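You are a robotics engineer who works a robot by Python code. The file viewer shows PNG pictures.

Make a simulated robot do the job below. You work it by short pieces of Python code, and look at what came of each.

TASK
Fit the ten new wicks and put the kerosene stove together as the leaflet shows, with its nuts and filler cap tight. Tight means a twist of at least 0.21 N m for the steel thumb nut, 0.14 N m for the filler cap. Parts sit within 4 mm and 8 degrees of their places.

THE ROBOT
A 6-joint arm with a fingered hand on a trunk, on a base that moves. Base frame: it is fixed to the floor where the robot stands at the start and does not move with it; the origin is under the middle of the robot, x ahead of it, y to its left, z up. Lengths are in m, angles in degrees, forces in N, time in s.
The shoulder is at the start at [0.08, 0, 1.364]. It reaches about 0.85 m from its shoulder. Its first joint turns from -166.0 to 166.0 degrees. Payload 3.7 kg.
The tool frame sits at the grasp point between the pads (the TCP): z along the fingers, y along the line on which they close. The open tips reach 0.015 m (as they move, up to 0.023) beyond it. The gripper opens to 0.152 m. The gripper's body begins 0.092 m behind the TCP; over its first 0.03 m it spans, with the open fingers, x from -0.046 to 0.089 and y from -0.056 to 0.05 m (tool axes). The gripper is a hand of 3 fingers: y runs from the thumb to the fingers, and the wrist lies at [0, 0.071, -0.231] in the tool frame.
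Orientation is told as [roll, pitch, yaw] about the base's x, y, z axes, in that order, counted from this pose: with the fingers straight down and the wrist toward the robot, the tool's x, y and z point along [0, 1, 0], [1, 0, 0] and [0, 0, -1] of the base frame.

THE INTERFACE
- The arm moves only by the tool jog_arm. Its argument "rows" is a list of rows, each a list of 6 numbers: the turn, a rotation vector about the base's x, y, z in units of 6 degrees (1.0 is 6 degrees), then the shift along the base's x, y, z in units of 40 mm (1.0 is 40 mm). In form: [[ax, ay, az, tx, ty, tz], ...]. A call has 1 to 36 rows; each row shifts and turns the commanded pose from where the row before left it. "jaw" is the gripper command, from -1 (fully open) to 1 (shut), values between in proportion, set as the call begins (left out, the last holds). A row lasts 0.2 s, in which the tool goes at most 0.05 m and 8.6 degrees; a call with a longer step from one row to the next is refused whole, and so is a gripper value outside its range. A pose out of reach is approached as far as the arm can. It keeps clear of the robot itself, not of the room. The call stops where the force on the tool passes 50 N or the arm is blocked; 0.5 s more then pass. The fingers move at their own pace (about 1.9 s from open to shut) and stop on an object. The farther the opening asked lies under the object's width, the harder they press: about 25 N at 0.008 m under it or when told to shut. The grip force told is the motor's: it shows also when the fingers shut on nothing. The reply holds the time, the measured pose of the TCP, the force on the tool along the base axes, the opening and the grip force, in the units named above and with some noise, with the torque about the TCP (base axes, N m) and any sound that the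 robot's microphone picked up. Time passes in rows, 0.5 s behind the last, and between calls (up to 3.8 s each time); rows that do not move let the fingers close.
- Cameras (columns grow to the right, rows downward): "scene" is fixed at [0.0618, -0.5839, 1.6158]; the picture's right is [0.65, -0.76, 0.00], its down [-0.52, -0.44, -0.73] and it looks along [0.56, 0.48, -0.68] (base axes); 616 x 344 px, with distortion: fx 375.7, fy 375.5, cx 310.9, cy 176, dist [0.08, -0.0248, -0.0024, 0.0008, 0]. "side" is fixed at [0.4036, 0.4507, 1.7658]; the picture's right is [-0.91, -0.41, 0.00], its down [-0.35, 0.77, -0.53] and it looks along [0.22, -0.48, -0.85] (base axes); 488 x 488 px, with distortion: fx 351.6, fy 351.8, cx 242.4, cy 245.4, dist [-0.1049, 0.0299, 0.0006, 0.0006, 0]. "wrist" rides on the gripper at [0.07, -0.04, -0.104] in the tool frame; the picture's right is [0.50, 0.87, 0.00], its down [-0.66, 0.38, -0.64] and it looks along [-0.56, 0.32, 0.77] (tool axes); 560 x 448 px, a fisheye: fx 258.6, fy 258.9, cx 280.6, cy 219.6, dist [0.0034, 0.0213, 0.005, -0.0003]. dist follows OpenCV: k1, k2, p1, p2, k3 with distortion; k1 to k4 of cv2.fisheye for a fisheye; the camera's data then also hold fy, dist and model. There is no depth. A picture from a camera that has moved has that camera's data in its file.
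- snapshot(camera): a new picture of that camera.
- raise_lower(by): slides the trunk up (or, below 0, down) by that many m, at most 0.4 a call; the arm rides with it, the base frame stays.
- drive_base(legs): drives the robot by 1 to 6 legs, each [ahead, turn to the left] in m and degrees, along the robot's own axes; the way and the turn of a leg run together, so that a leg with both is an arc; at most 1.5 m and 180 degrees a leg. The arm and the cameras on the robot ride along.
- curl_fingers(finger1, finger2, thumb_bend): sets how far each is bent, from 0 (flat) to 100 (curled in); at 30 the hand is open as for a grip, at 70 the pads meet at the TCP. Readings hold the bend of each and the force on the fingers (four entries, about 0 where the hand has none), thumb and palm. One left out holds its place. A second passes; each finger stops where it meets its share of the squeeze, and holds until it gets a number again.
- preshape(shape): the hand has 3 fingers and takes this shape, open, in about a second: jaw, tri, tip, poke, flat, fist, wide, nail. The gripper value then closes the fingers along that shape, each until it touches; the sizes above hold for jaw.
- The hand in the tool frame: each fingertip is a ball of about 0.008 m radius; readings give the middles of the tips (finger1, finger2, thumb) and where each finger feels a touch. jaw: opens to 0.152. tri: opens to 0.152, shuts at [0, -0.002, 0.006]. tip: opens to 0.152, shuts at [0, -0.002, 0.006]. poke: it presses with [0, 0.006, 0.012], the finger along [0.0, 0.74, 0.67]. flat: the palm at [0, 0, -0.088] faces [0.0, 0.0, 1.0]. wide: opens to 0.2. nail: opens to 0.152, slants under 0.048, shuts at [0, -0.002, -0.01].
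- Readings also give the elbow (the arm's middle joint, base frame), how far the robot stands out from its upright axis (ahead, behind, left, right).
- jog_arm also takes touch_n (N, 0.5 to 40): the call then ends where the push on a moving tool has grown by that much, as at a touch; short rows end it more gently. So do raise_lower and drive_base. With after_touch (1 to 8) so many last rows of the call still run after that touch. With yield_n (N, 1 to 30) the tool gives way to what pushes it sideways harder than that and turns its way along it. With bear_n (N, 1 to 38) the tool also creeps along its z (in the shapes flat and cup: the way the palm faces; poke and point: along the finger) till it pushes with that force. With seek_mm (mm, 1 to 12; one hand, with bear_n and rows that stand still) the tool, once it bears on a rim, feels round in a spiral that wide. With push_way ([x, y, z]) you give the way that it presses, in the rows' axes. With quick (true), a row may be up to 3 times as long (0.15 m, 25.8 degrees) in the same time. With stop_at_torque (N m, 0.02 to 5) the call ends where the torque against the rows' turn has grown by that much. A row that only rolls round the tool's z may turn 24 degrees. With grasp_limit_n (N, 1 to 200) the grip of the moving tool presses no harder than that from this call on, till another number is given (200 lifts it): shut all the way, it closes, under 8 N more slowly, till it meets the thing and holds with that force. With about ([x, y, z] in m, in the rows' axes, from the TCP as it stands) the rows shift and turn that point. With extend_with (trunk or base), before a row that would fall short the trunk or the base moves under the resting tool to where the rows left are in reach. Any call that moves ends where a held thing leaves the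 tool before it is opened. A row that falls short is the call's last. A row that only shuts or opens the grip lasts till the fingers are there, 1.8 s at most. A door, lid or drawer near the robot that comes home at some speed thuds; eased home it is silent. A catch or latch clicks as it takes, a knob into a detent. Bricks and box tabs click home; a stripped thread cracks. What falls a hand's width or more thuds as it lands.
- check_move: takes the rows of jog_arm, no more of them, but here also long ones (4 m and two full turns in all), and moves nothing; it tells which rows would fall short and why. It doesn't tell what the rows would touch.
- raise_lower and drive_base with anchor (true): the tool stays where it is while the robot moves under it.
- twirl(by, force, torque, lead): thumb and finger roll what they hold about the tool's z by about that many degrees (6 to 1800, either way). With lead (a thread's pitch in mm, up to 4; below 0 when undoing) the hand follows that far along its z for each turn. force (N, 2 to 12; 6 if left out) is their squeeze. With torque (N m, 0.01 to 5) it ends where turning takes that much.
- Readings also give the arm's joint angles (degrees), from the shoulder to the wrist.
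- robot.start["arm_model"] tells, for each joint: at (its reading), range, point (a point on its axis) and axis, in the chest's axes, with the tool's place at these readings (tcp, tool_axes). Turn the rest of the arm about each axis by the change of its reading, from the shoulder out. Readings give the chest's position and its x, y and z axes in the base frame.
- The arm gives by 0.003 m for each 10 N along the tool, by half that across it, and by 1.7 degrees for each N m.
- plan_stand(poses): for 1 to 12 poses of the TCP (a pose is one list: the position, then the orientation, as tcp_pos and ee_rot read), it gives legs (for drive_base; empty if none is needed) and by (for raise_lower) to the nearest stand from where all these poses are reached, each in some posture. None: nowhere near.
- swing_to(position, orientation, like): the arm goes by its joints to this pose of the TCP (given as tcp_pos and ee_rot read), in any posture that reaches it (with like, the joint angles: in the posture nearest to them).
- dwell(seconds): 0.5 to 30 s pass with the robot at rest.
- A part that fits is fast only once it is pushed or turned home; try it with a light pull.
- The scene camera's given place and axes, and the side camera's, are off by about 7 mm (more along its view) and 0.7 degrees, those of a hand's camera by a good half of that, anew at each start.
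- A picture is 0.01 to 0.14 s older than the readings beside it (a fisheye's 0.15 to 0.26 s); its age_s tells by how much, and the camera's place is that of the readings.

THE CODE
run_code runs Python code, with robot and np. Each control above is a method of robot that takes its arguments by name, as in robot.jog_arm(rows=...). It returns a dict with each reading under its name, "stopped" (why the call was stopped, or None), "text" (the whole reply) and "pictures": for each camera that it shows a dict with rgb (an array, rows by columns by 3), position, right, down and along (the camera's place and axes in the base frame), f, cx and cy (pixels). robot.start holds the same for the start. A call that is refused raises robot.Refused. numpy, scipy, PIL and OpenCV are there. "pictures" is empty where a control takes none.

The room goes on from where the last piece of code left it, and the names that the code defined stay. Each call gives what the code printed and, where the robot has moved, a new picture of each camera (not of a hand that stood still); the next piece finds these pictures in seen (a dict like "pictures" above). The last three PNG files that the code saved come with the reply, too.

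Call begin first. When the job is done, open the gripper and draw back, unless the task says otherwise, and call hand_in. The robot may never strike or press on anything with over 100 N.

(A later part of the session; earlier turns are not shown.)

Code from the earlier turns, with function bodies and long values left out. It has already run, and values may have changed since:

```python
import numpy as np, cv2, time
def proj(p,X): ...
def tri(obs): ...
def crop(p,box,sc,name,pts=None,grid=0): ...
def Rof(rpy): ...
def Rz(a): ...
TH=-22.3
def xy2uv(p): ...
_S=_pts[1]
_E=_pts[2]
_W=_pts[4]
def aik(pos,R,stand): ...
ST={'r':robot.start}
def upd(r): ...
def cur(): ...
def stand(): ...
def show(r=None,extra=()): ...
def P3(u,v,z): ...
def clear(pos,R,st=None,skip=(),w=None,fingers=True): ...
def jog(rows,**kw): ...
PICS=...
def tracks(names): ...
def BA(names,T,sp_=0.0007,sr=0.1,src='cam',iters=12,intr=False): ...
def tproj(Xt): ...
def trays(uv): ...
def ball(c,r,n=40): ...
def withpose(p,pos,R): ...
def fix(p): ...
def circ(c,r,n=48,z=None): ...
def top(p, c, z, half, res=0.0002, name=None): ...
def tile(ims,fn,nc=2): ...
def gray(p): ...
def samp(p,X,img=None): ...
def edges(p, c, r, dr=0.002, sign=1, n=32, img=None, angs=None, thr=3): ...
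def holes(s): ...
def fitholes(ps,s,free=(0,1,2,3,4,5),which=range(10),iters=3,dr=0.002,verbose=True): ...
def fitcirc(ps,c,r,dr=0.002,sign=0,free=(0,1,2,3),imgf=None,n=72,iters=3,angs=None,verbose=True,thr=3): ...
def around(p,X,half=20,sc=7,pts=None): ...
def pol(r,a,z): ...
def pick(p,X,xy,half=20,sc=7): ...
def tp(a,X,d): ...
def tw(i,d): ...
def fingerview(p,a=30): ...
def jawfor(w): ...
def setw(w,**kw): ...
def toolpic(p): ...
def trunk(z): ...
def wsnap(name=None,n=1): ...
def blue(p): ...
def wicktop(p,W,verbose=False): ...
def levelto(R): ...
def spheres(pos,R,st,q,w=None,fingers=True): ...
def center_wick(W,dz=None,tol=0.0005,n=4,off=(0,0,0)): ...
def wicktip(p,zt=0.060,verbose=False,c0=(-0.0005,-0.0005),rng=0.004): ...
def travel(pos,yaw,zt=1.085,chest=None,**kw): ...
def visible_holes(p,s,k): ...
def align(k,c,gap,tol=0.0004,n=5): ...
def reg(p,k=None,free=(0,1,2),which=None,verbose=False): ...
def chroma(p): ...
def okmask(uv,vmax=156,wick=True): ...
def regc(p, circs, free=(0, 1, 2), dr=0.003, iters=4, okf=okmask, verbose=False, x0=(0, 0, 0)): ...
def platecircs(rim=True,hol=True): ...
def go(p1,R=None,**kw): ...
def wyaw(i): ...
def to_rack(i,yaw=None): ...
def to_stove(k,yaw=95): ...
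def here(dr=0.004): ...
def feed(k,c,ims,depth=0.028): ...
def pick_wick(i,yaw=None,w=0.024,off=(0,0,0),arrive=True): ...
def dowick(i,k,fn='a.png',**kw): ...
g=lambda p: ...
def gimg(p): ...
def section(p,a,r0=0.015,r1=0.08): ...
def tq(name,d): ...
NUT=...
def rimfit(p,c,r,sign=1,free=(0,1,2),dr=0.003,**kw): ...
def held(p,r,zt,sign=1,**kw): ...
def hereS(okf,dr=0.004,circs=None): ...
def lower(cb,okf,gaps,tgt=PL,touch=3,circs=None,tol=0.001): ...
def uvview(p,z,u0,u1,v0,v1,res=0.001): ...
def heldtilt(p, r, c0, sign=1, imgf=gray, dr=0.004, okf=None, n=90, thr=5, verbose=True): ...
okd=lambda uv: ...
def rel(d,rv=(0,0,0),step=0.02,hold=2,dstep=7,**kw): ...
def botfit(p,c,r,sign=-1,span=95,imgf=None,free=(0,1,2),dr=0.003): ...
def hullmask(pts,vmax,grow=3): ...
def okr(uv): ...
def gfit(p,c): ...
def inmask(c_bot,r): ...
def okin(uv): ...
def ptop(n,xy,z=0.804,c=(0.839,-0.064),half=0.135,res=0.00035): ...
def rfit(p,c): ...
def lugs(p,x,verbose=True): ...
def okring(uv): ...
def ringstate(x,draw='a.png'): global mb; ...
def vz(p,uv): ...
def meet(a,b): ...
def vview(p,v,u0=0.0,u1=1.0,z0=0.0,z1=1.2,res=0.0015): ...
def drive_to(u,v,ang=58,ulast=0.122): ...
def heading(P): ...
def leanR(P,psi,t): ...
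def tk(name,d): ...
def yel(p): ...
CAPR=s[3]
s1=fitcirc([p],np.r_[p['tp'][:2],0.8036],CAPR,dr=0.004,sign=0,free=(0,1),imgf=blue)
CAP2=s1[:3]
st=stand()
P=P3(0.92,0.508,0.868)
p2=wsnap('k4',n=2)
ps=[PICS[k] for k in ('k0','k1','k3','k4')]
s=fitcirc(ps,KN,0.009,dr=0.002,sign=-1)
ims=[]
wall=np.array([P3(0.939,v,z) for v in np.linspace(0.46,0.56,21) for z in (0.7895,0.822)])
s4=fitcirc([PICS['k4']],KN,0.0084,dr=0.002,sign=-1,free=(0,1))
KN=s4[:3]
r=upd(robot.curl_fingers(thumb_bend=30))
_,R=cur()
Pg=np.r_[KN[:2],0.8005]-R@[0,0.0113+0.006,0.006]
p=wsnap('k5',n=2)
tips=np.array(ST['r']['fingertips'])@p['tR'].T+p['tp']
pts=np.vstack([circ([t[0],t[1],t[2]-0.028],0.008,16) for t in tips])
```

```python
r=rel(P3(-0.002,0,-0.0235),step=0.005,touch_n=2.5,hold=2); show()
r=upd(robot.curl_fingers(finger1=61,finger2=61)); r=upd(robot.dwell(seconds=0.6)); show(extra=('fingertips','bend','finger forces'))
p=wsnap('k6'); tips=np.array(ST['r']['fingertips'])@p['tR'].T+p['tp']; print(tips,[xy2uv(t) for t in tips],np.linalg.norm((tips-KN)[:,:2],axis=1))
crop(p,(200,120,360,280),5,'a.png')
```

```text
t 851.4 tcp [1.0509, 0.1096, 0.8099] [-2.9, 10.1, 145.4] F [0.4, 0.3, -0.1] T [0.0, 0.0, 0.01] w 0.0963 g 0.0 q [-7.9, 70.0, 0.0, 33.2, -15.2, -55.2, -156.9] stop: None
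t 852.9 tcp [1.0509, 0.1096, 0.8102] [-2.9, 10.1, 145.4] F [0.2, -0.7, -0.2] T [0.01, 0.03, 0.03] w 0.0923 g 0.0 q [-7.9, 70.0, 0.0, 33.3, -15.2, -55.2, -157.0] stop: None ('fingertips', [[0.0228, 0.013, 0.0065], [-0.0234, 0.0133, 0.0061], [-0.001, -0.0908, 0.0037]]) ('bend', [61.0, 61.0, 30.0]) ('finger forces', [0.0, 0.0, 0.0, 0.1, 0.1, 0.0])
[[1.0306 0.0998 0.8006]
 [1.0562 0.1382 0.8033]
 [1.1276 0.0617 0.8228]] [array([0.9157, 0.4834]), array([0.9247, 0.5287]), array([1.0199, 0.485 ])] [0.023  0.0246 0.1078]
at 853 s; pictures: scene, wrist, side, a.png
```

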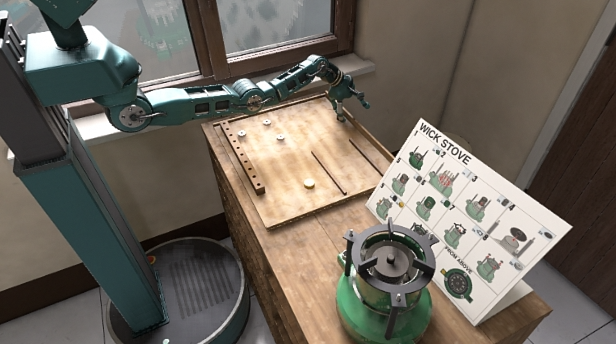

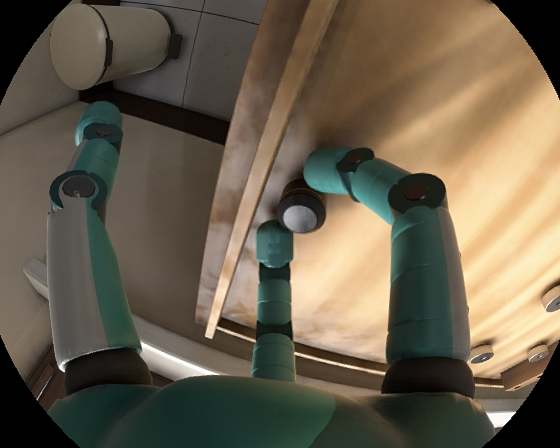

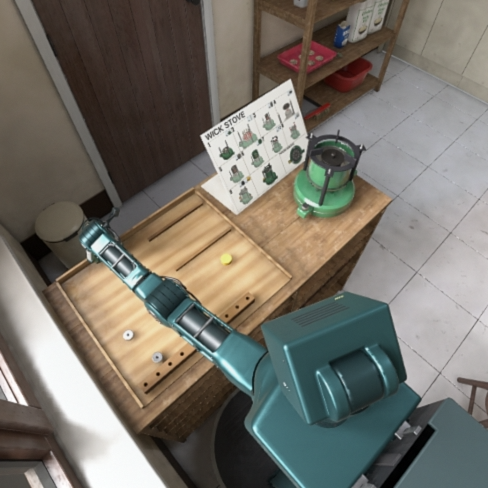

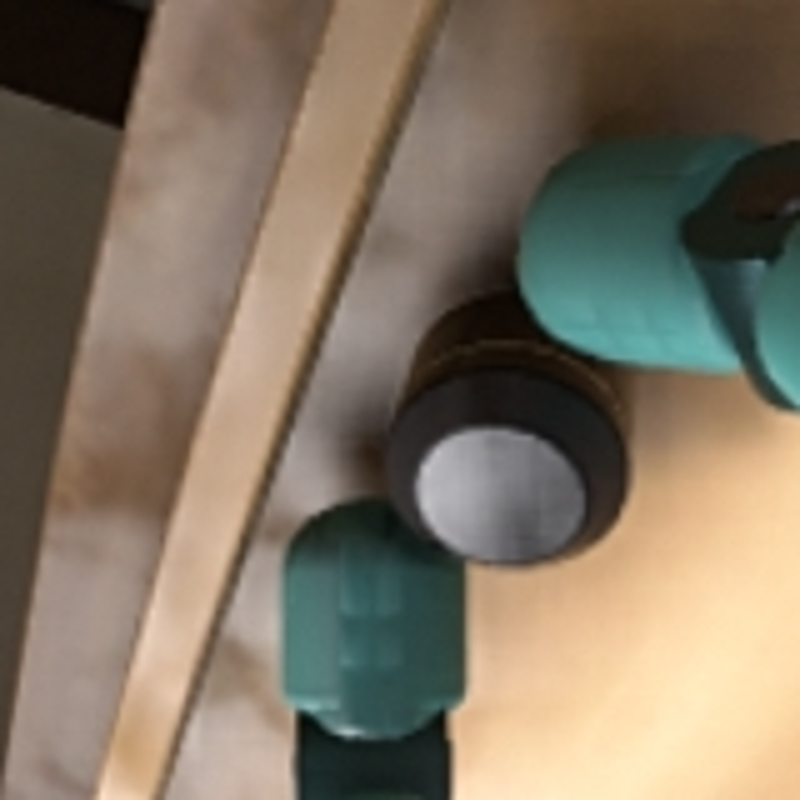

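```python
r=upd(robot.curl_fingers(finger1=63.3,finger2=63.3)); r=upd(robot.dwell(seconds=0.6)); show(extra=('fingertips','bend','finger forces'))
p=wsnap('k7')
r=rel(pol(0.035,146,0),step=0.005,touch_n=4,hold=2); show(extra=('fingertips','finger forces'))
p2=wsnap('k8')
tile([crop(q,(220,130,360,270),4,None) for q in (p,p2)],'a.png')
```

```text
t 854.8 tcp [1.0506, 0.1104, 0.8115] [-2.9, 10.1, 145.4] F [-0.8, -0.4, 0.2] T [0.03, -0.03, 0.02] w 0.0895 g 0.5 q [-7.9, 70.0, 0.0, 33.3, -15.2, -55.2, -157.0] stop: None ('fingertips', [[0.0192, 0.0109, 0.0057], [-0.0192, 0.0107, 0.005], [-0.001, -0.0908, 0.0037]]) ('bend', [63.0, 63.0, 30.0]) ('finger forces', [1.1, 0.9, 0.0, 0.0, 0.0, 0.0])
Traceback (most recent call last):
  File "code103", line 3, in <module>
    r=rel(pol(0.035,146,0),step=0.005,touch_n=4,hold=2); show(extra=('fingertips','finger forces'))
  File "code65", line 8, in rel
    if q is None or margin(q)<1.5 or q[3]<22: raise RuntimeError('rel: near a limit %s'%q)
                                              ^^^^^^^^^^^^^^^^^^^^^^^^^^^^^^^^^^^^^^^^^^^^
RuntimeError: rel: near a limit None
at 855 s; pictures: scene, wrist, side
```

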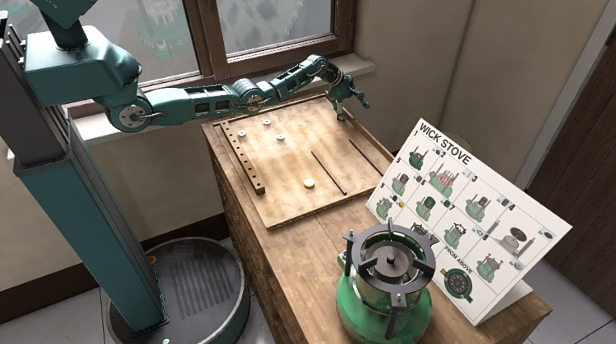

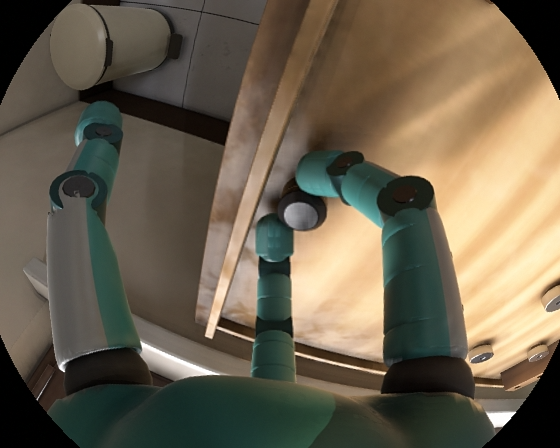

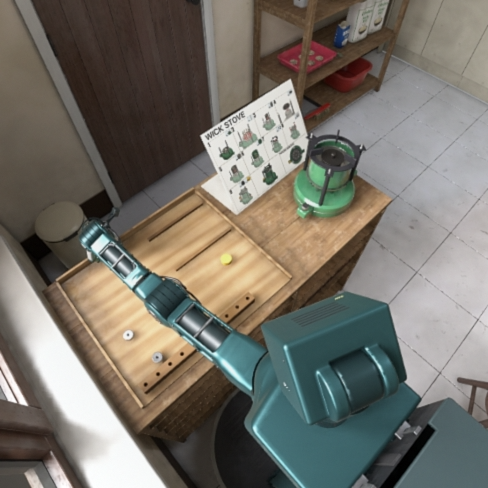

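```python
d=Rz(146)@[0.04,0,0]; print(d)
r=rel(d,step=0.005,touch_n=4,hold=2); show(extra=('fingertips','finger forces'))
p2=wsnap('k8')
tile([crop(q,(220,130,360,270),4,None) for q in (PICS['k7'],p2)],'a.png')
```

```text
[-0.0332  0.0224  0.    ]
t 856.9 tcp [1.0184, 0.1339, 0.8117] [-2.9, 10.1, 145.4] F [-0.7, 0.0, 0.3] T [0.02, 0.0, 0.0] w 0.089 g 1.2 q [-9.5, 58.5, 0.0, 59.3, -14.5, -69.5, -159.6] stop: None ('fingertips', [[0.0192, 0.0109, 0.0057], [-0.0192, 0.0107, 0.005], [-0.001, -0.0908, 0.0037]]) ('finger forces', [1.1, 1.3, 0.0, 0.0, 0.0, 0.0])
at 857 s; pictures: scene, wrist, side, a.png
```

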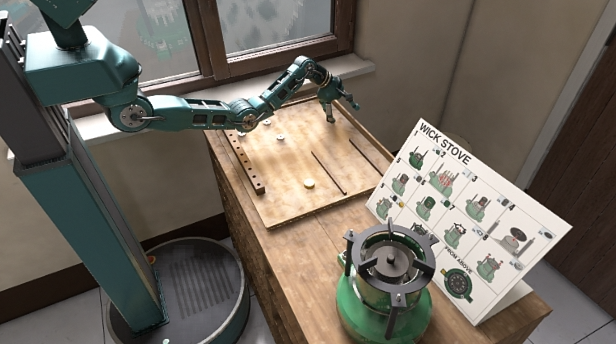

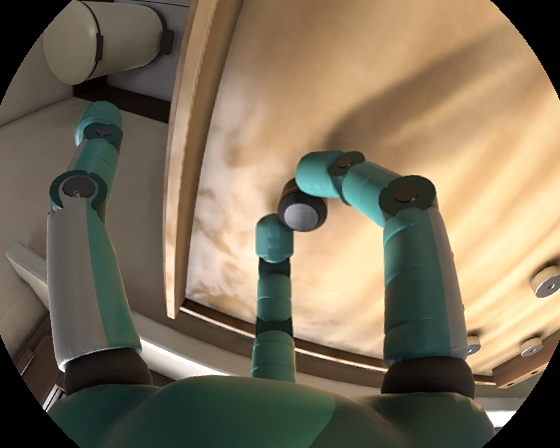

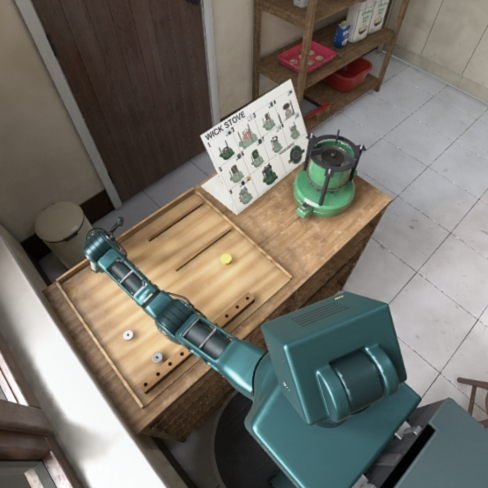

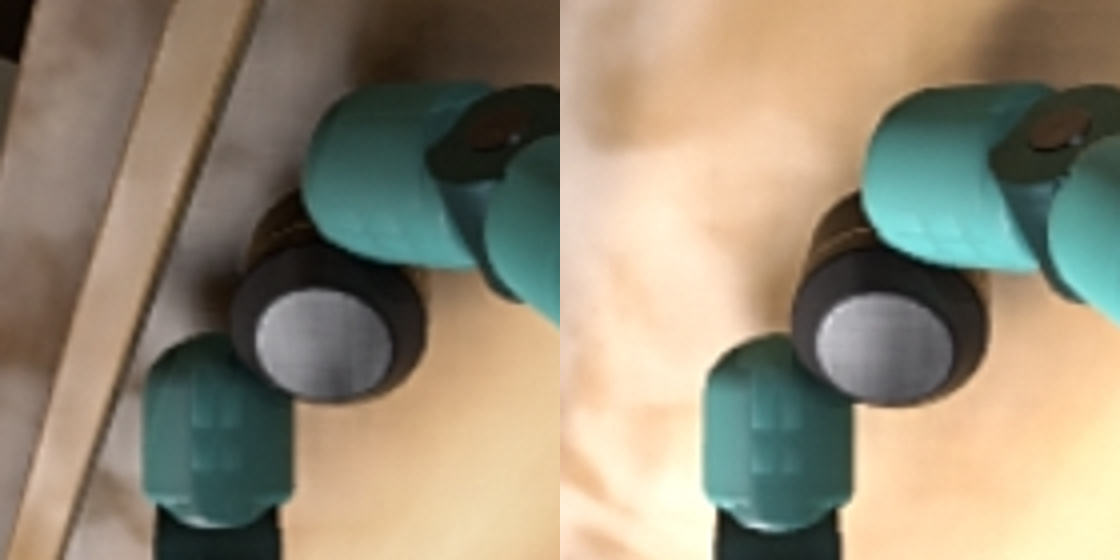

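```python
r=rel(Rz(146)@[0.012,0,0],step=0.005,touch_n=4,hold=2)
r=upd(robot.curl_fingers(finger1=57,finger2=57)); r=rel([0,0,0.06],step=0.012); show(extra=('fingertips',))
r=upd(robot.preshape(shape='tip')); setw(0.042); setw(0.042); show(extra=('fingertips','shape'))
K0=np.r_[KN[:2]+(Rz(146)@[0.052,0,0])[:2],KN[2]]
R=leanR(K0,160,0); go([K0[0],K0[1],0.842],R,skip=('table',),step=0.015)
p=wsnap('k9',n=2); s5=fitcirc([p],K0,0.0084,dr=0.004,sign=-1,free=(0,1)); KN=s5[:3]; show(); print(xy2uv(KN))
crop(p,(200,90,360,250),5,'a.png',proj(p,circ(KN,0.0084,16)))
```

```text
t 860.9 tcp [1.0074, 0.1415, 0.8732] [-2.9, 10.1, 145.4] F [0.0, -0.2, 0.5] T [0.0, 0.01, -0.03] w 0.0977 g 0.0 q [-9.8, 61.9, 0.0, 66.0, -14.1, -79.5, -161.9] stop: None ('fingertips', [[0.0299, 0.0176, 0.0062], [-0.0299, 0.0166, 0.0066], [-0.001, -0.0908, 0.0037]])
t 864.9 tcp [1.0075, 0.1415, 0.8733] [-2.9, 10.1, 145.4] F [-0.1, -0.3, 0.1] T [-0.01, -0.05, -0.02] w 0.0416 g 0.1 q [-9.8, 61.9, 0.0, 66.0, -14.1, -79.5, -161.9] stop: None ('fingertips', [[0.0255, 0.0134, 0.0055], [-0.0253, 0.0142, 0.0061], [0.0004, -0.0289, 0.0058]]) ('shape', 'tip')
circ [0.995  0.152  0.8111 0.0084] n 72 med 0.162
t 866.2 tcp [0.9939, 0.1497, 0.8421] [-0.2, 0.0, 144.5] F [-0.3, 0.0, 0.1] T [0.02, 0.01, -0.05] w 0.0416 g 0.1 q [-10.2, 65.6, 0.0, 53.5, -14.2, -81.5, -160.3] stop: None
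[0.8629 0.5182]
at 866 s; pictures: scene, wrist, side, a.png
```

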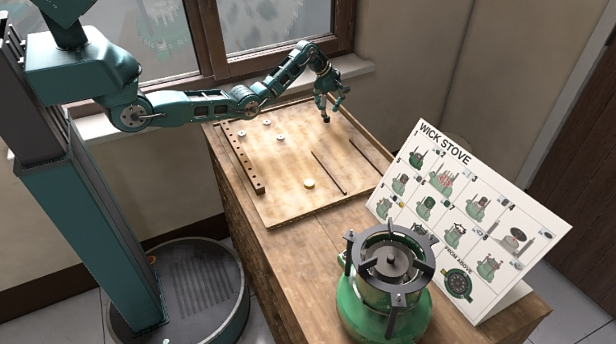

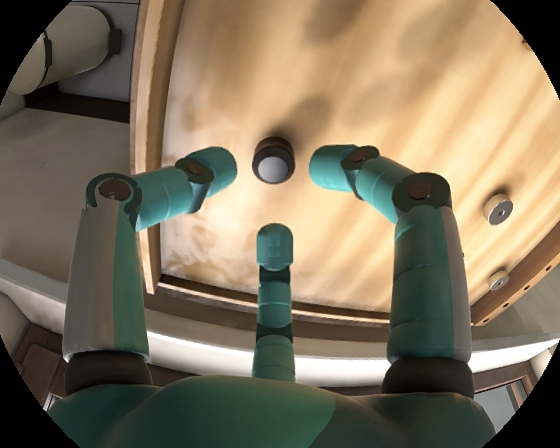

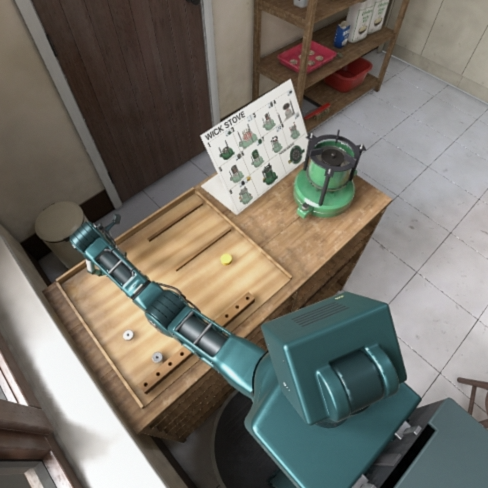

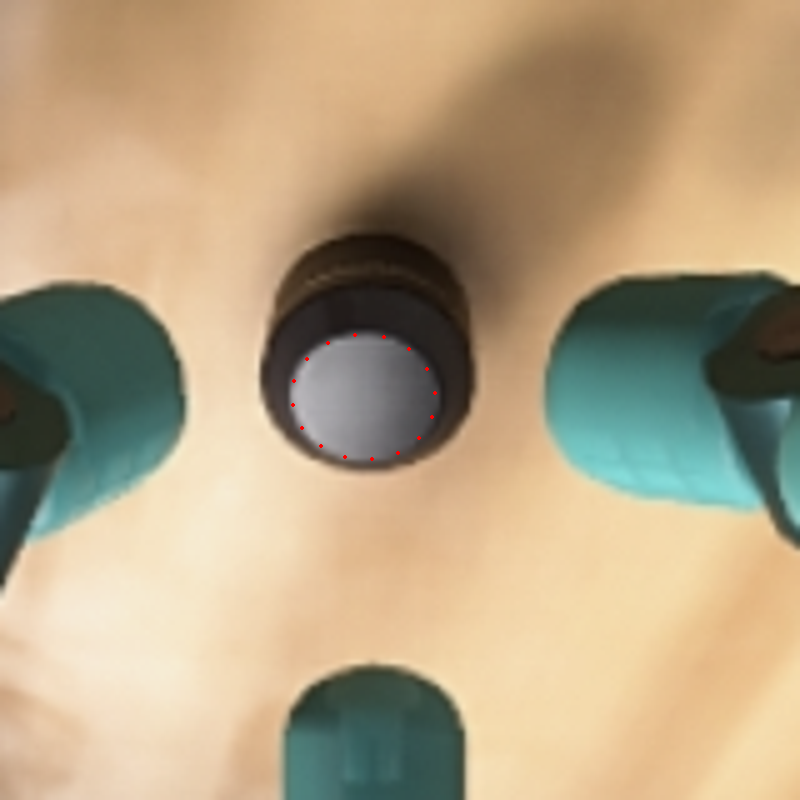

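```python
def grab_at(C,zt,tp,lim=8,off=(0.0003,0.0008)):
    R=cur()[1]; d=np.r_[C[:2],zt]-R@[off[0],off[1],0]-tp
    r=rel([d[0],d[1],0],hold=2) if np.hypot(*d[:2])>0.001 else None
    r=rel([0,0,d[2]],step=0.006,touch_n=2.5,hold=2)
    if r['stopped']: print('touch',r['tcp_pos']); rel([0,0,0.001],hold=1)
    jog([[0]*6],jaw=1,grasp_limit_n=lim); r=upd(robot.dwell(seconds=0.5)); show(extra=('finger forces','mean force')); return r
grab_at(KN,0.8065,p['tp']); pa=wsnap()
rel([0,0,0.008],step=0.004); pb=wsnap(); show(extra=('finger forces',))
tile([crop(q,(220,130,330,240),4,None) for q in (pa,pb)],'a.png')
```

```text
t 870.0 tcp [0.9952, 0.1513, 0.8074] [-0.2, 0.0, 144.5] F [0.0, 0.1, 1.0] T [0.0, 0.0, 0.01] w 0.0224 g 6.0 q [-10.3, 63.0, 0.0, 51.7, -14.4, -77.2, -159.2] stop: None ('finger forces', [5.6, 4.5, 0.0, 0.0, 4.8, 0.1]) ('mean force', [-0.19, 0.07, -0.38])
t 870.8 tcp [0.9973, 0.1512, 0.8145] [-0.2, 0.0, 144.5] F [-0.2, -0.5, 0.2] T [0.01, -0.02, -0.02] w 0.0224 g 5.6 q [-10.2, 63.9, 0.0, 51.5, -14.4, -77.8, -159.4] stop: None ('finger forces', [5.5, 4.6, 0.1, 0.1, 4.7, 0.0])
at 871 s; pictures: scene, wrist, side, a.png
```

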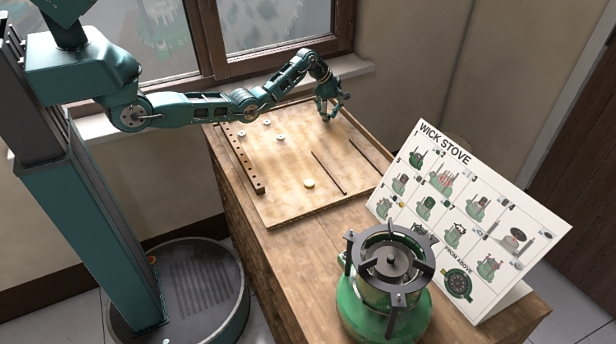

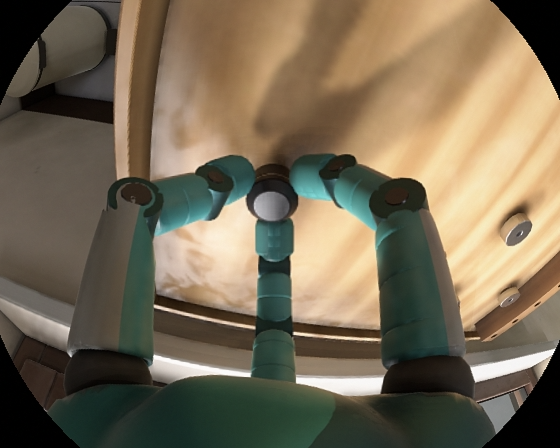

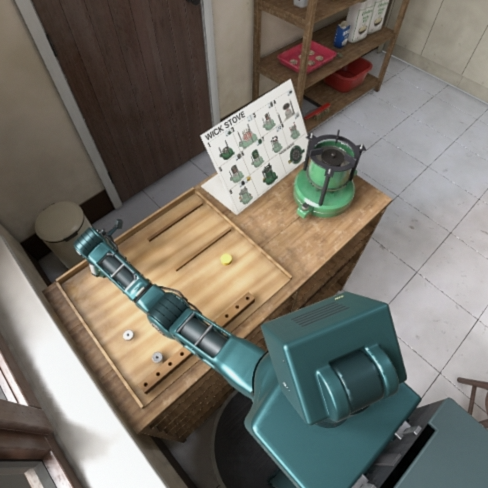

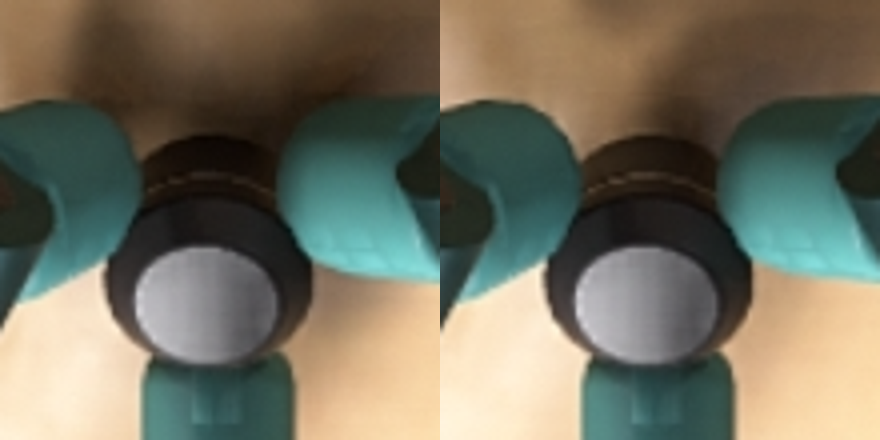

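```python
rel([0,0,0.018],step=0.01); r=upd(robot.raise_lower(by=0.10,anchor=True)); _,Rc=cur()
go(P3(0.80,0.48,0.833),Rz(-8)@Rc,skip=('table',),step=0.02,dstep=4)
r=upd(robot.raise_lower(by=0.08,anchor=True))
go(P3(0.645,0.315,0.828),Rz(-35)@Rc,skip=('table',),step=0.025,dstep=5); show(extra=('finger forces','chest position'))
r=rel([0,0,-0.026],step=0.005,touch_n=2.5,hold=0); show()
assert r['stopped']
setw(0.042); r=rel([0,0,0.05],step=0.012); p=wsnap('k10')
s5=fitcirc([p],np.r_[p['tp'][:2],0.811],0.0084,dr=0.004,sign=-1,free=(0,1)); KN2=s5[:3]; print(xy2uv(KN2))
crop(p,(200,80,360,240),4,'a.png',proj(p,circ(KN2,0.0084,16)))
```

```text
t 879.8 tcp [0.7144, 0.0459, 0.8285] [-0.3, 0.1, 109.5] F [0.0, 0.2, 0.3] T [0.01, 0.01, 0.0] w 0.0225 g 6.0 q [10.6, 17.5, 0.0, 105.8, -22.3, -89.2, -150.1] stop: None ('finger forces', [5.5, 4.5, 0.1, 0.0, 5.0, 0.0]) ('chest position', [0.3067, 0.3545, 1.2599])
t 881.8 tcp [0.7154, 0.0465, 0.8063] [-0.2, 0.1, 109.5] F [1.3, -0.9, 0.4] T [0.01, 0.03, 0.0] w 0.023 g 6.8 q [10.4, 16.1, 0.0, 102.6, -22.5, -85.0, -148.2] stop: stopped in row 6: the force on the tool changed by as much as was asked; the commanded pose now lies on the row's line, as far along as the tool got
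circ [0.7168 0.0472 0.811  0.0084] n 72 med 0.067
[0.6453 0.3157]
at 885 s; pictures: scene, wrist, side, a.png
```

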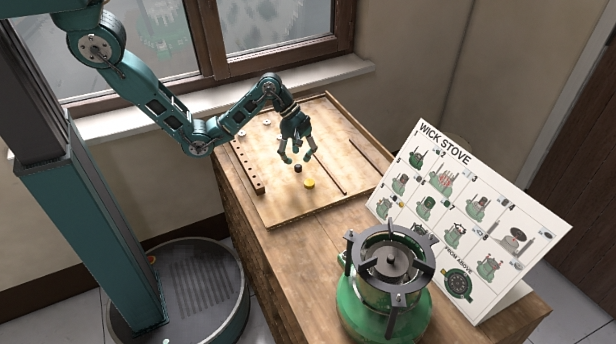

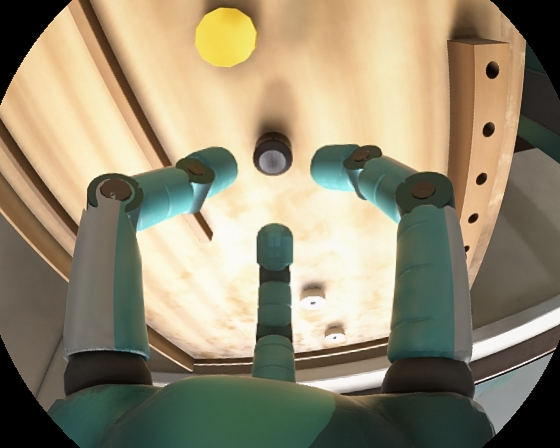

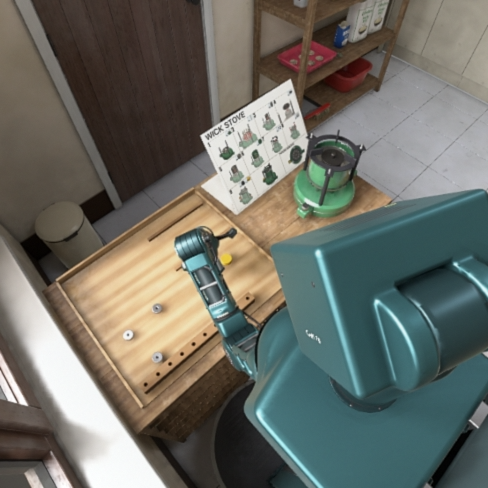

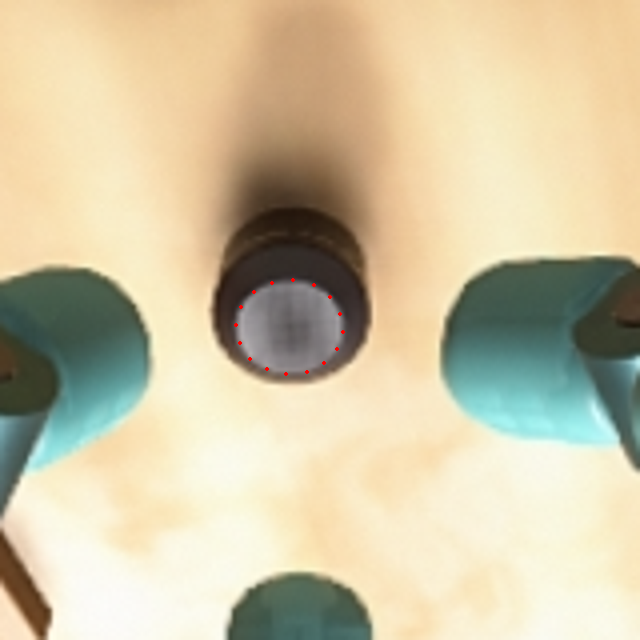

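```python
A=NUT['A']; setw(0.04)
go(np.r_[NUT['C'][:2],0.86],leanR(NUT['C'],150,0)); pC=wsnap('n0',n=2)
go(np.r_[A[:2],0.845],leanR(A,150,0),skip=('table',)); pA=wsnap('n1',n=2); show()
ims=[]
for q in (pC,pA):
  for k in 'ABC':
    u,v=proj(q,NUT[k])[0].astype(int); ims.append(crop(q,(u-35,v-35,u+35,v+35),5,None,proj(q,circ(np.r_[NUT[k][:2],0.802],0.012,12))))
tile(ims,'a.png',3)
```

```text
t 888.9 tcp [0.8322, 0.3132, 0.8463] [0.2, -0.1, 148.5] F [-0.4, 0.6, 0.6] T [-0.01, -0.03, -0.01] w 0.0412 g 0.0 q [-27.5, 21.8, 0.0, 103.1, -22.2, -90.9, -151.6] stop: None
at 889 s; pictures: scene, wrist, side, a.png
```

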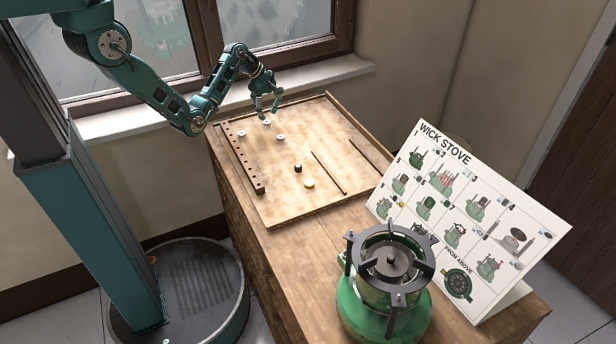

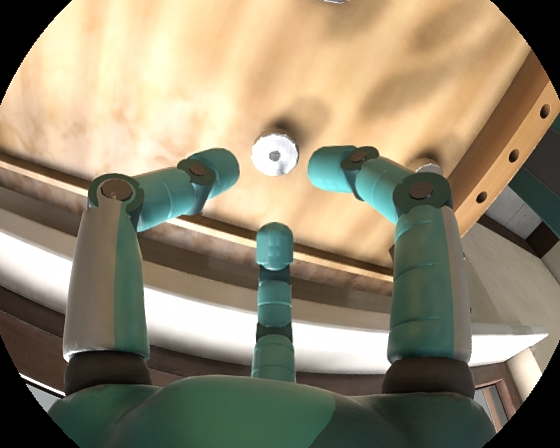

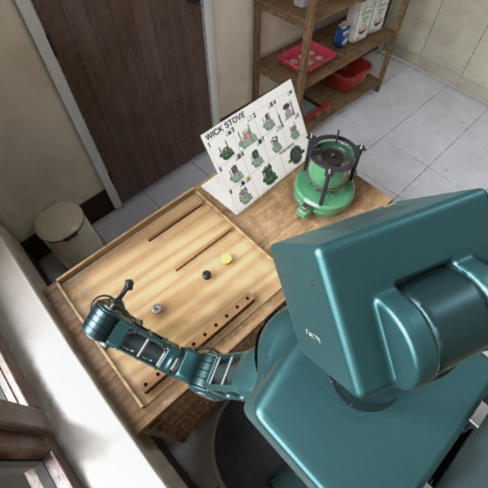

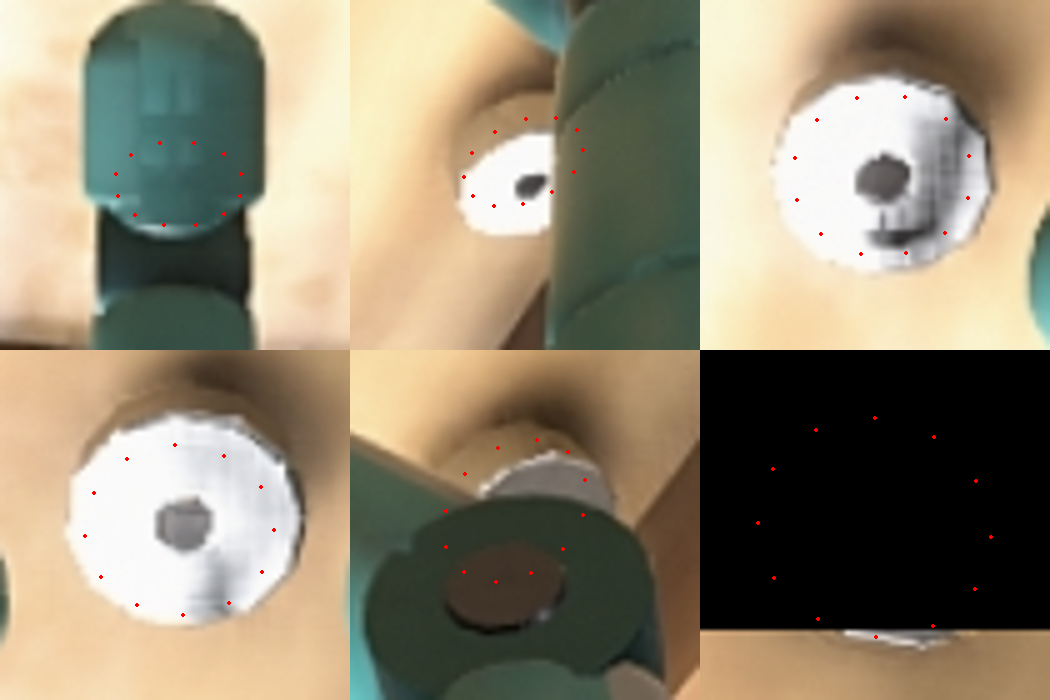

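```python
rel([0,-0.05,0.0],hold=3); pA2=wsnap('n2',n=2); rel([0,0.05,0.0],hold=3); pA=wsnap('n1',n=2)
ps=[pA,pA2]
X,e=tri([(pA,[274.3,155.5]),(pA2,proj(pA2,NUT['A'])[0])]); print(X,e)
h=fitcirc(ps,np.r_[NUT['A'][:2],0.802],0.0035,dr=0.003,sign=1,imgf=blue)
o=fitcirc(ps,h[:3],0.0145,dr=0.003,sign=-1,imgf=blue)
ims=[]
for q in ps:
    u,v=proj(q,h[:3])[0].astype(int); ims.append(crop(q,(u-35,v-35,u+35,v+35),8,None,proj(q,np.vstack([circ(h[:3],h[3],12),circ(o[:3],o[3],24),circ(o[:3],o[3],24,z=0.7895)]))))
tile(ims,'a.png',2)
```

```text
[0.8326 0.3015 0.8132] [0.69, 0.58]
circ [0.8326 0.3104 0.8012 0.0037] n 123 med 0.165
circ [0.8324 0.3064 0.8091 0.0138] n 129 med 0.193
at 892 s; pictures: scene, wrist, side, a.png
```

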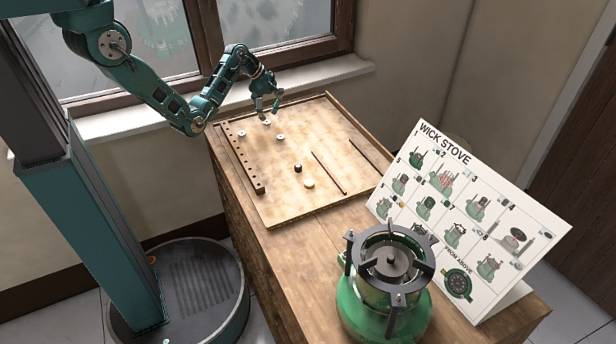

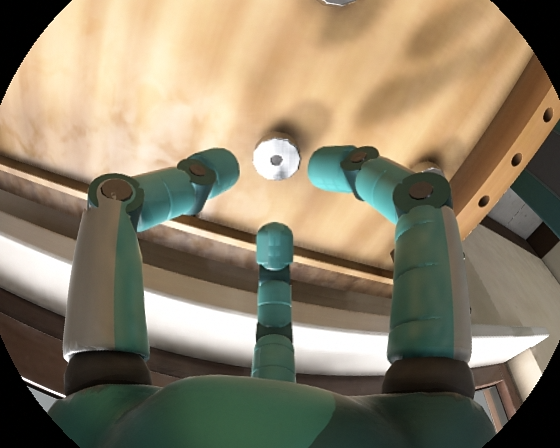

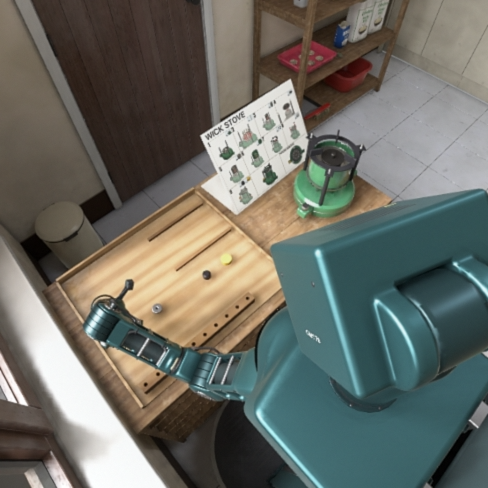

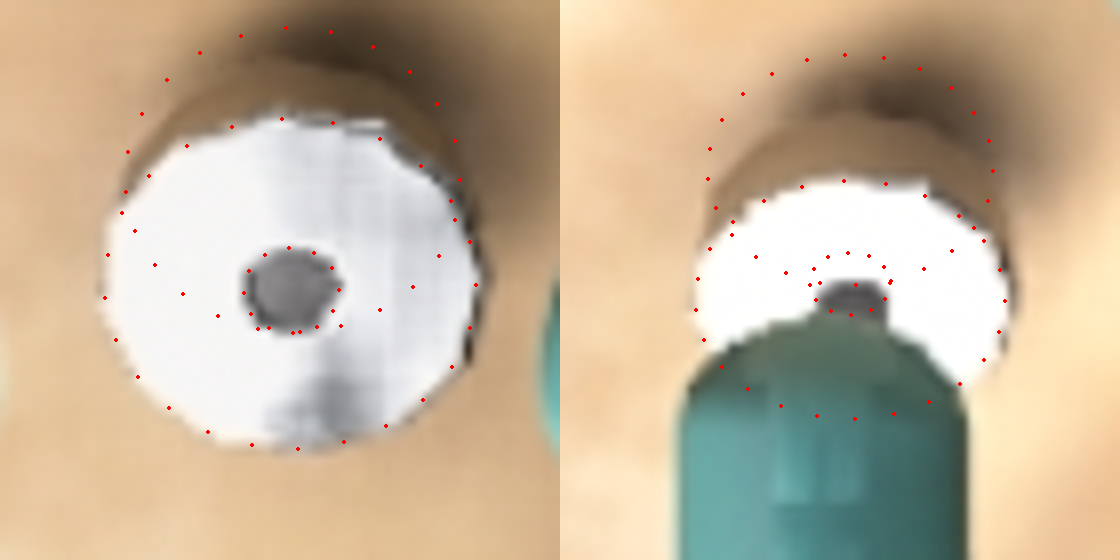

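```python
NZ=0.8015; NR=0.0145
def findnut(p,c0):
    o=fitcirc([p],np.r_[c0[:2],NZ],NR,dr=0.005,sign=-1,imgf=blue,free=(0,1),verbose=False)
    o=fitcirc([p],o[:3],NR,dr=0.002,sign=-1,imgf=blue,free=(0,1,3))
    h=fitcirc([p],o[:3],0.0036,dr=0.002,sign=1,imgf=blue,free=(0,1,3))
    return np.r_[(o[:2]+h[:2])/2,NZ]
A=findnut(pA,h)
grab_at(A,0.8045,pA['tp']); pa=wsnap('n3')
rel([0,0,0.008],step=0.004); pb=wsnap('n4',n=2); show(extra=('finger forces','fingertips'))
tile([crop(q,(220,130,330,240),5,None) for q in (pa,pb)],'a.png')
```

```text
circ [0.8328 0.3102 0.8015 0.0145] n 72 med 0.192
circ [0.8326 0.3103 0.8015 0.0038] n 72 med 0.086
t 896.6 tcp [0.8318, 0.3105, 0.8087] [0.2, -0.1, 148.4] F [-0.6, -0.2, 0.1] T [-0.03, 0.02, 0.01] w 0.027 g 7.1 q [-27.3, 19.2, 0.0, 98.6, -22.2, -84.1, -149.0] stop: None ('finger forces', [6.1, 4.8, 0.0, 0.1, 5.3, 0.0]) ('mean force', [-0.06, 0.29, 0.44])
t 897.9 tcp [0.8314, 0.312, 0.8167] [0.1, -0.1, 148.4] F [-0.5, -0.1, 0.3] T [-0.01, 0.01, -0.04] w 0.0267 g 8.6 q [-27.4, 19.6, 0.0, 99.7, -22.2, -85.6, -149.5] stop: None ('finger forces', [6.7, 5.5, 0.1, 0.0, 6.0, 0.1]) ('fingertips', [[0.0184, 0.011, 0.006], [-0.0162, 0.0088, 0.0052], [0.0002, -0.0206, 0.0044]])
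at 898 s; pictures: scene, wrist, side, a.png
```

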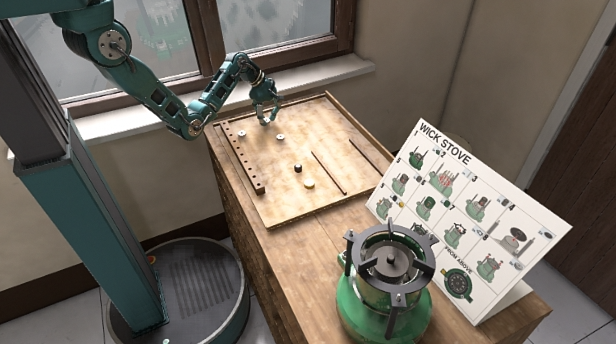

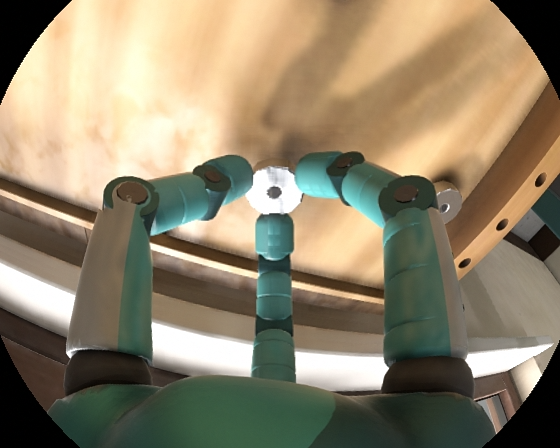

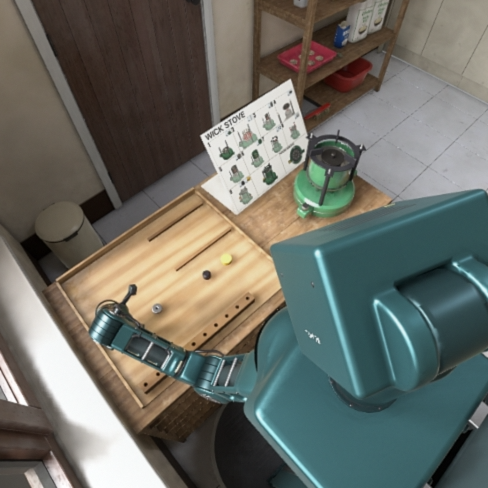

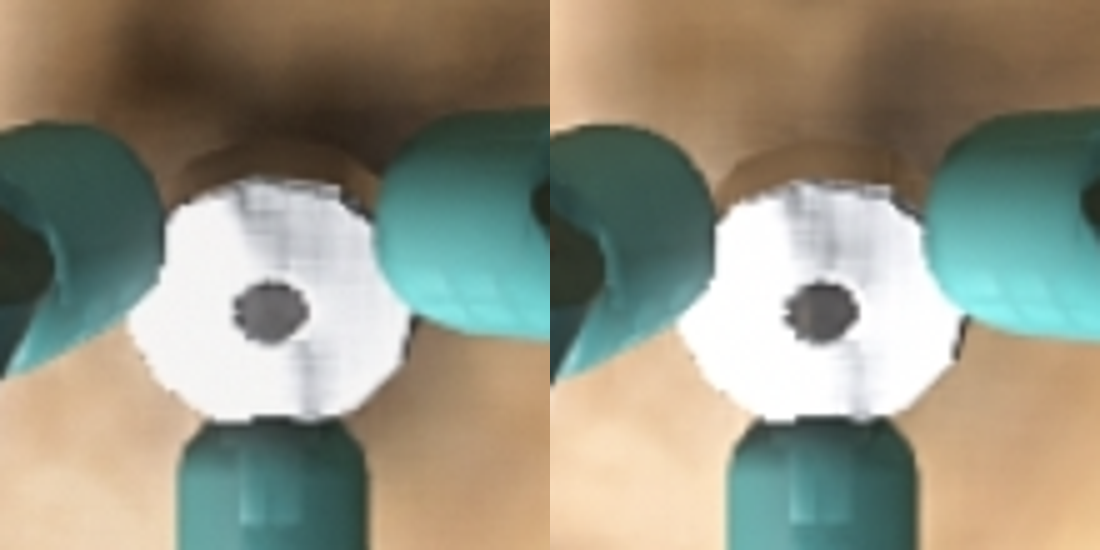

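```python
print(pA['tp'],pa['tp'],pb['tp'])
_,Rc=cur()
go(P3(0.73,0.56,0.822),Rz(-10)@Rc,skip=('table',),step=0.015,dstep=4,hold=0)
go(P3(0.73,0.45,0.822),Rz(-22)@Rc,skip=('table',),step=0.015,dstep=4,hold=0)
go(P3(0.645,0.40,0.822),Rz(-28)@Rc,skip=('table',),step=0.015,dstep=4); show(extra=('finger forces',))
r=rel([0,0,-0.02],step=0.004,touch_n=2.5,hold=0); show()
assert r['stopped']
setw(0.042); r=rel([0,0,0.045],step=0.012); p=wsnap('n5'); A2=findnut(p,p['tp']); print(xy2uv(A2))
crop(p,(200,80,360,240),4,'a.png',proj(p,circ(A2,NR,16)))
```

```text
[0.8349 0.3101 0.8433] [0.8334 0.3101 0.8083] [0.8319 0.3112 0.8154]
t 904.7 tcp [0.7493, 0.1262, 0.8198] [0.3, 0.0, 120.3] F [0.4, 0.0, -1.2] T [-0.01, 0.02, -0.03] w 0.0262 g 7.6 q [-1.6, 14.8, 0.0, 107.9, -23.3, -89.3, -149.0] stop: None ('finger forces', [7.4, 5.0, 0.0, 0.1, 6.5, 0.0])
t 906.2 tcp [0.7496, 0.1255, 0.8091] [0.3, 0.0, 120.3] F [0.5, -0.8, 0.3] T [0.0, 0.02, -0.02] w 0.0256 g 8.2 q [-1.5, 14.1, 0.0, 106.3, -23.3, -87.2, -148.2] stop: stopped in row 5: the force on the tool changed by as much as was asked; the commanded pose now lies on the row's line, as far along as the tool got
circ [0.7495 0.1265 0.8015 0.0146] n 72 med 0.22
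circ [0.7493 0.1267 0.8015 0.0036] n 72 med 0.065
[0.6453 0.4015]
at 909 s; pictures: scene, wrist, side, a.png
```

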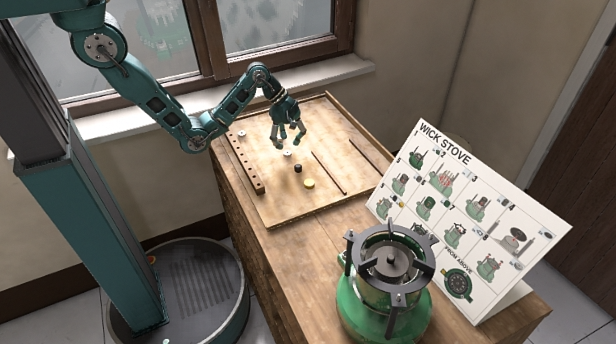

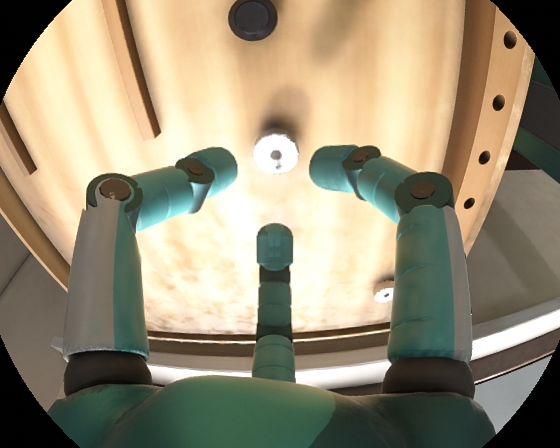

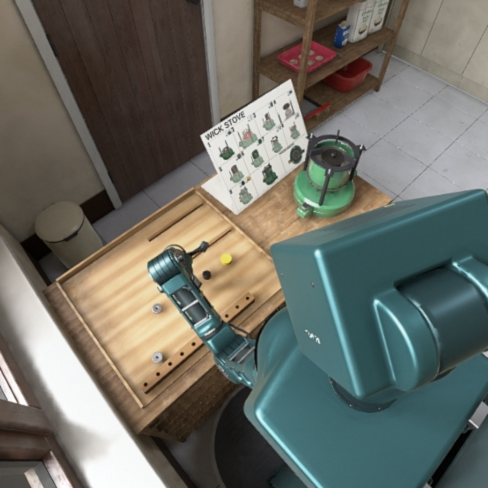

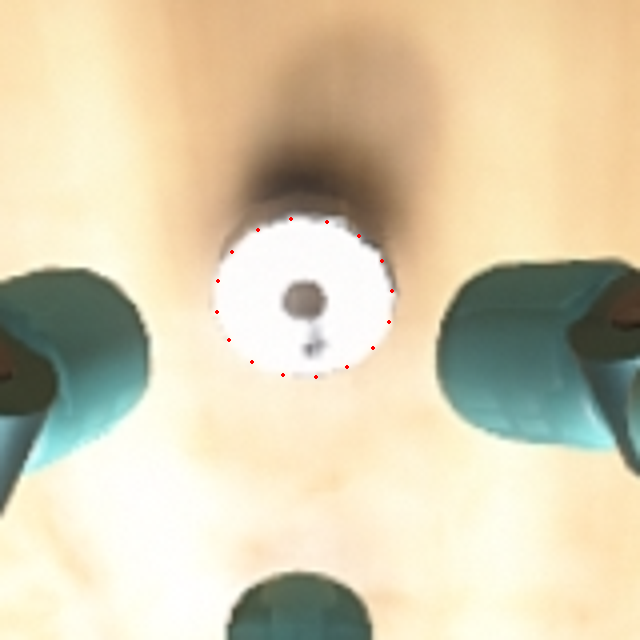

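```python
B=NUT['B'].copy(); B[2]=NZ; st=stand()
for cz in (1.26,1.32,1.38):
    for z in (0.88,0.805): print(cz,z,clear(np.r_[B[:2],z],Rof([0,0,180+TH]),[st[0],st[1],st[2],cz],skip=('table',),w=0.04))
rel([0,0,0.03]); r=upd(robot.raise_lower(by=0.10,anchor=True))
go(np.r_[B[:2],0.885],[0,0,180+TH],minc=0.0); p=wsnap('n6',n=2); show()
B=findnut(p,B); print(xy2uv(B))
rk=np.array([P3(u,v,z) for v in np.linspace(0.52,0.64,13) for u,z in ((0.52,0.7895),(0.52,0.822),(0.485,0.822))])
crop(p,(180,50,440,310),4,'a.png',proj(p,np.vstack([circ(B,NR,16),rk])))
```

```text
Traceback (most recent call last):
  File "code112", line 3, in <module>
    for z in (0.88,0.805): print(cz,z,clear(np.r_[B[:2],z],Rof([0,0,180+TH]),[st[0],st[1],st[2],cz],skip=('table',),w=0.04))
                                      ~~~~~^^^^^^^^^^^^^^^^^^^^^^^^^^^^^^^^^^^^^^^^^^^^^^^^^^^^^^^^^^^^^^^^^^^^^^^^^^^^^^^^
ValueError: Non-positive determinant (left-handed or null coordinate frame) in rotation matrix 1: [[ 0.697   0.4797 -0.054 ]
 [-1.2417 -0.8545  0.0963]
 [ 0.      0.      0.    ]].
at 909 s; pictures: none, as the robot has not moved
```

```python
NUT['A']=A2.copy(); A2=np.arctan2((_W-_E)[0],-(_W-_E)[2]); A1=np.arctan2((_E-_S)[0],-(_E-_S)[2])
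print(aik(*cur(),stand()),ST['r']['joint angles'])
B=NUT['B'].copy(); B[2]=NZ; st=stand()
for cz in (1.26,1.32,1.38):
    for z in (0.88,0.805): print(cz,z,clear(np.r_[B[:2],z],Rof([0,0,180+TH]),[st[0],st[1],st[2],cz],skip=('table',),w=0.04))
rel([0,0,0.03]); r=upd(robot.raise_lower(by=0.10,anchor=True))
go(np.r_[B[:2],0.885],[0,0,180+TH],minc=0.0); p=wsnap('n6',n=2); show()
B=findnut(p,B); print(xy2uv(B))
rk=np.array([P3(u,v,z) for v in np.linspace(0.52,0.64,13) for u,z in ((0.52,0.7895),(0.52,0.822),(0.485,0.822))])
crop(p,(180,50,440,310),4,'a.png',proj(p,np.vstack([circ(B,NR,16),rk])))
```

```text
[  -1.3719   17.5623    0.      111.9439  -23.4243  -95.5276 -151.9686] [-1.5, 17.6, 0.0, 111.9, -23.4, -95.5, -151.8]
1.26 0.88 (np.float64(9.780663018580725), 0.007688954019842176, 'rack:13', array([ -29.3085,    9.3746,    0.    ,  131.7287,  -18.2169, -103.9019, -162.2193]))
1.26 0.805 (np.float64(15.167589276198953), -0.010945776923770956, 'rack:16', array([ -29.3085,    1.5911,    0.    ,  122.0562,  -17.6859,  -87.2834, -156.8324]))
1.32 0.88 (np.float64(14.12819285277854), 0.007688954019842176, 'rack:13', array([ -29.3085,    2.8287,    0.    ,  124.2417,  -17.6662,  -90.545 , -157.8718]))
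1.32 0.805 (np.float64(19.343549566024933), -0.010945776923770956, 'rack:16', array([ -29.3085,   -1.8226,    0.    ,  112.1104,  -18.3487,  -74.5733, -152.6565]))
1.38 0.88 (np.float64(18.282118063531982), 0.007688954019842176, 'rack:13', array([ -29.3085,   -1.1942,    0.    ,  114.7781,  -18.0943,  -77.7041, -153.7179]))
1.38 0.805 (np.float64(23.946715504289926), -0.010945776923770956, 'rack:16', array([ -29.3085,   -2.8948,    0.    ,  100.1432,  -20.0529,  -62.2522, -148.0533]))
t 913.5 tcp [0.7278, 0.3273, 0.8845] [-0.2, 0.0, 157.6] F [-0.7, -0.5, -0.3] T [-0.02, -0.03, 0.01] w 0.0425 g 0.1 q [-29.8, 0.7, 0.0, 119.1, -18.0, -83.7, -155.0] stop: None
circ [0.7228 0.3302 0.8015 0.0144] n 72 med 0.17
circ [0.7228 0.3302 0.8015 0.0037] n 72 med 0.066
[0.5434 0.5798]
at 913 s; pictures: scene, wrist, side, a.png
```

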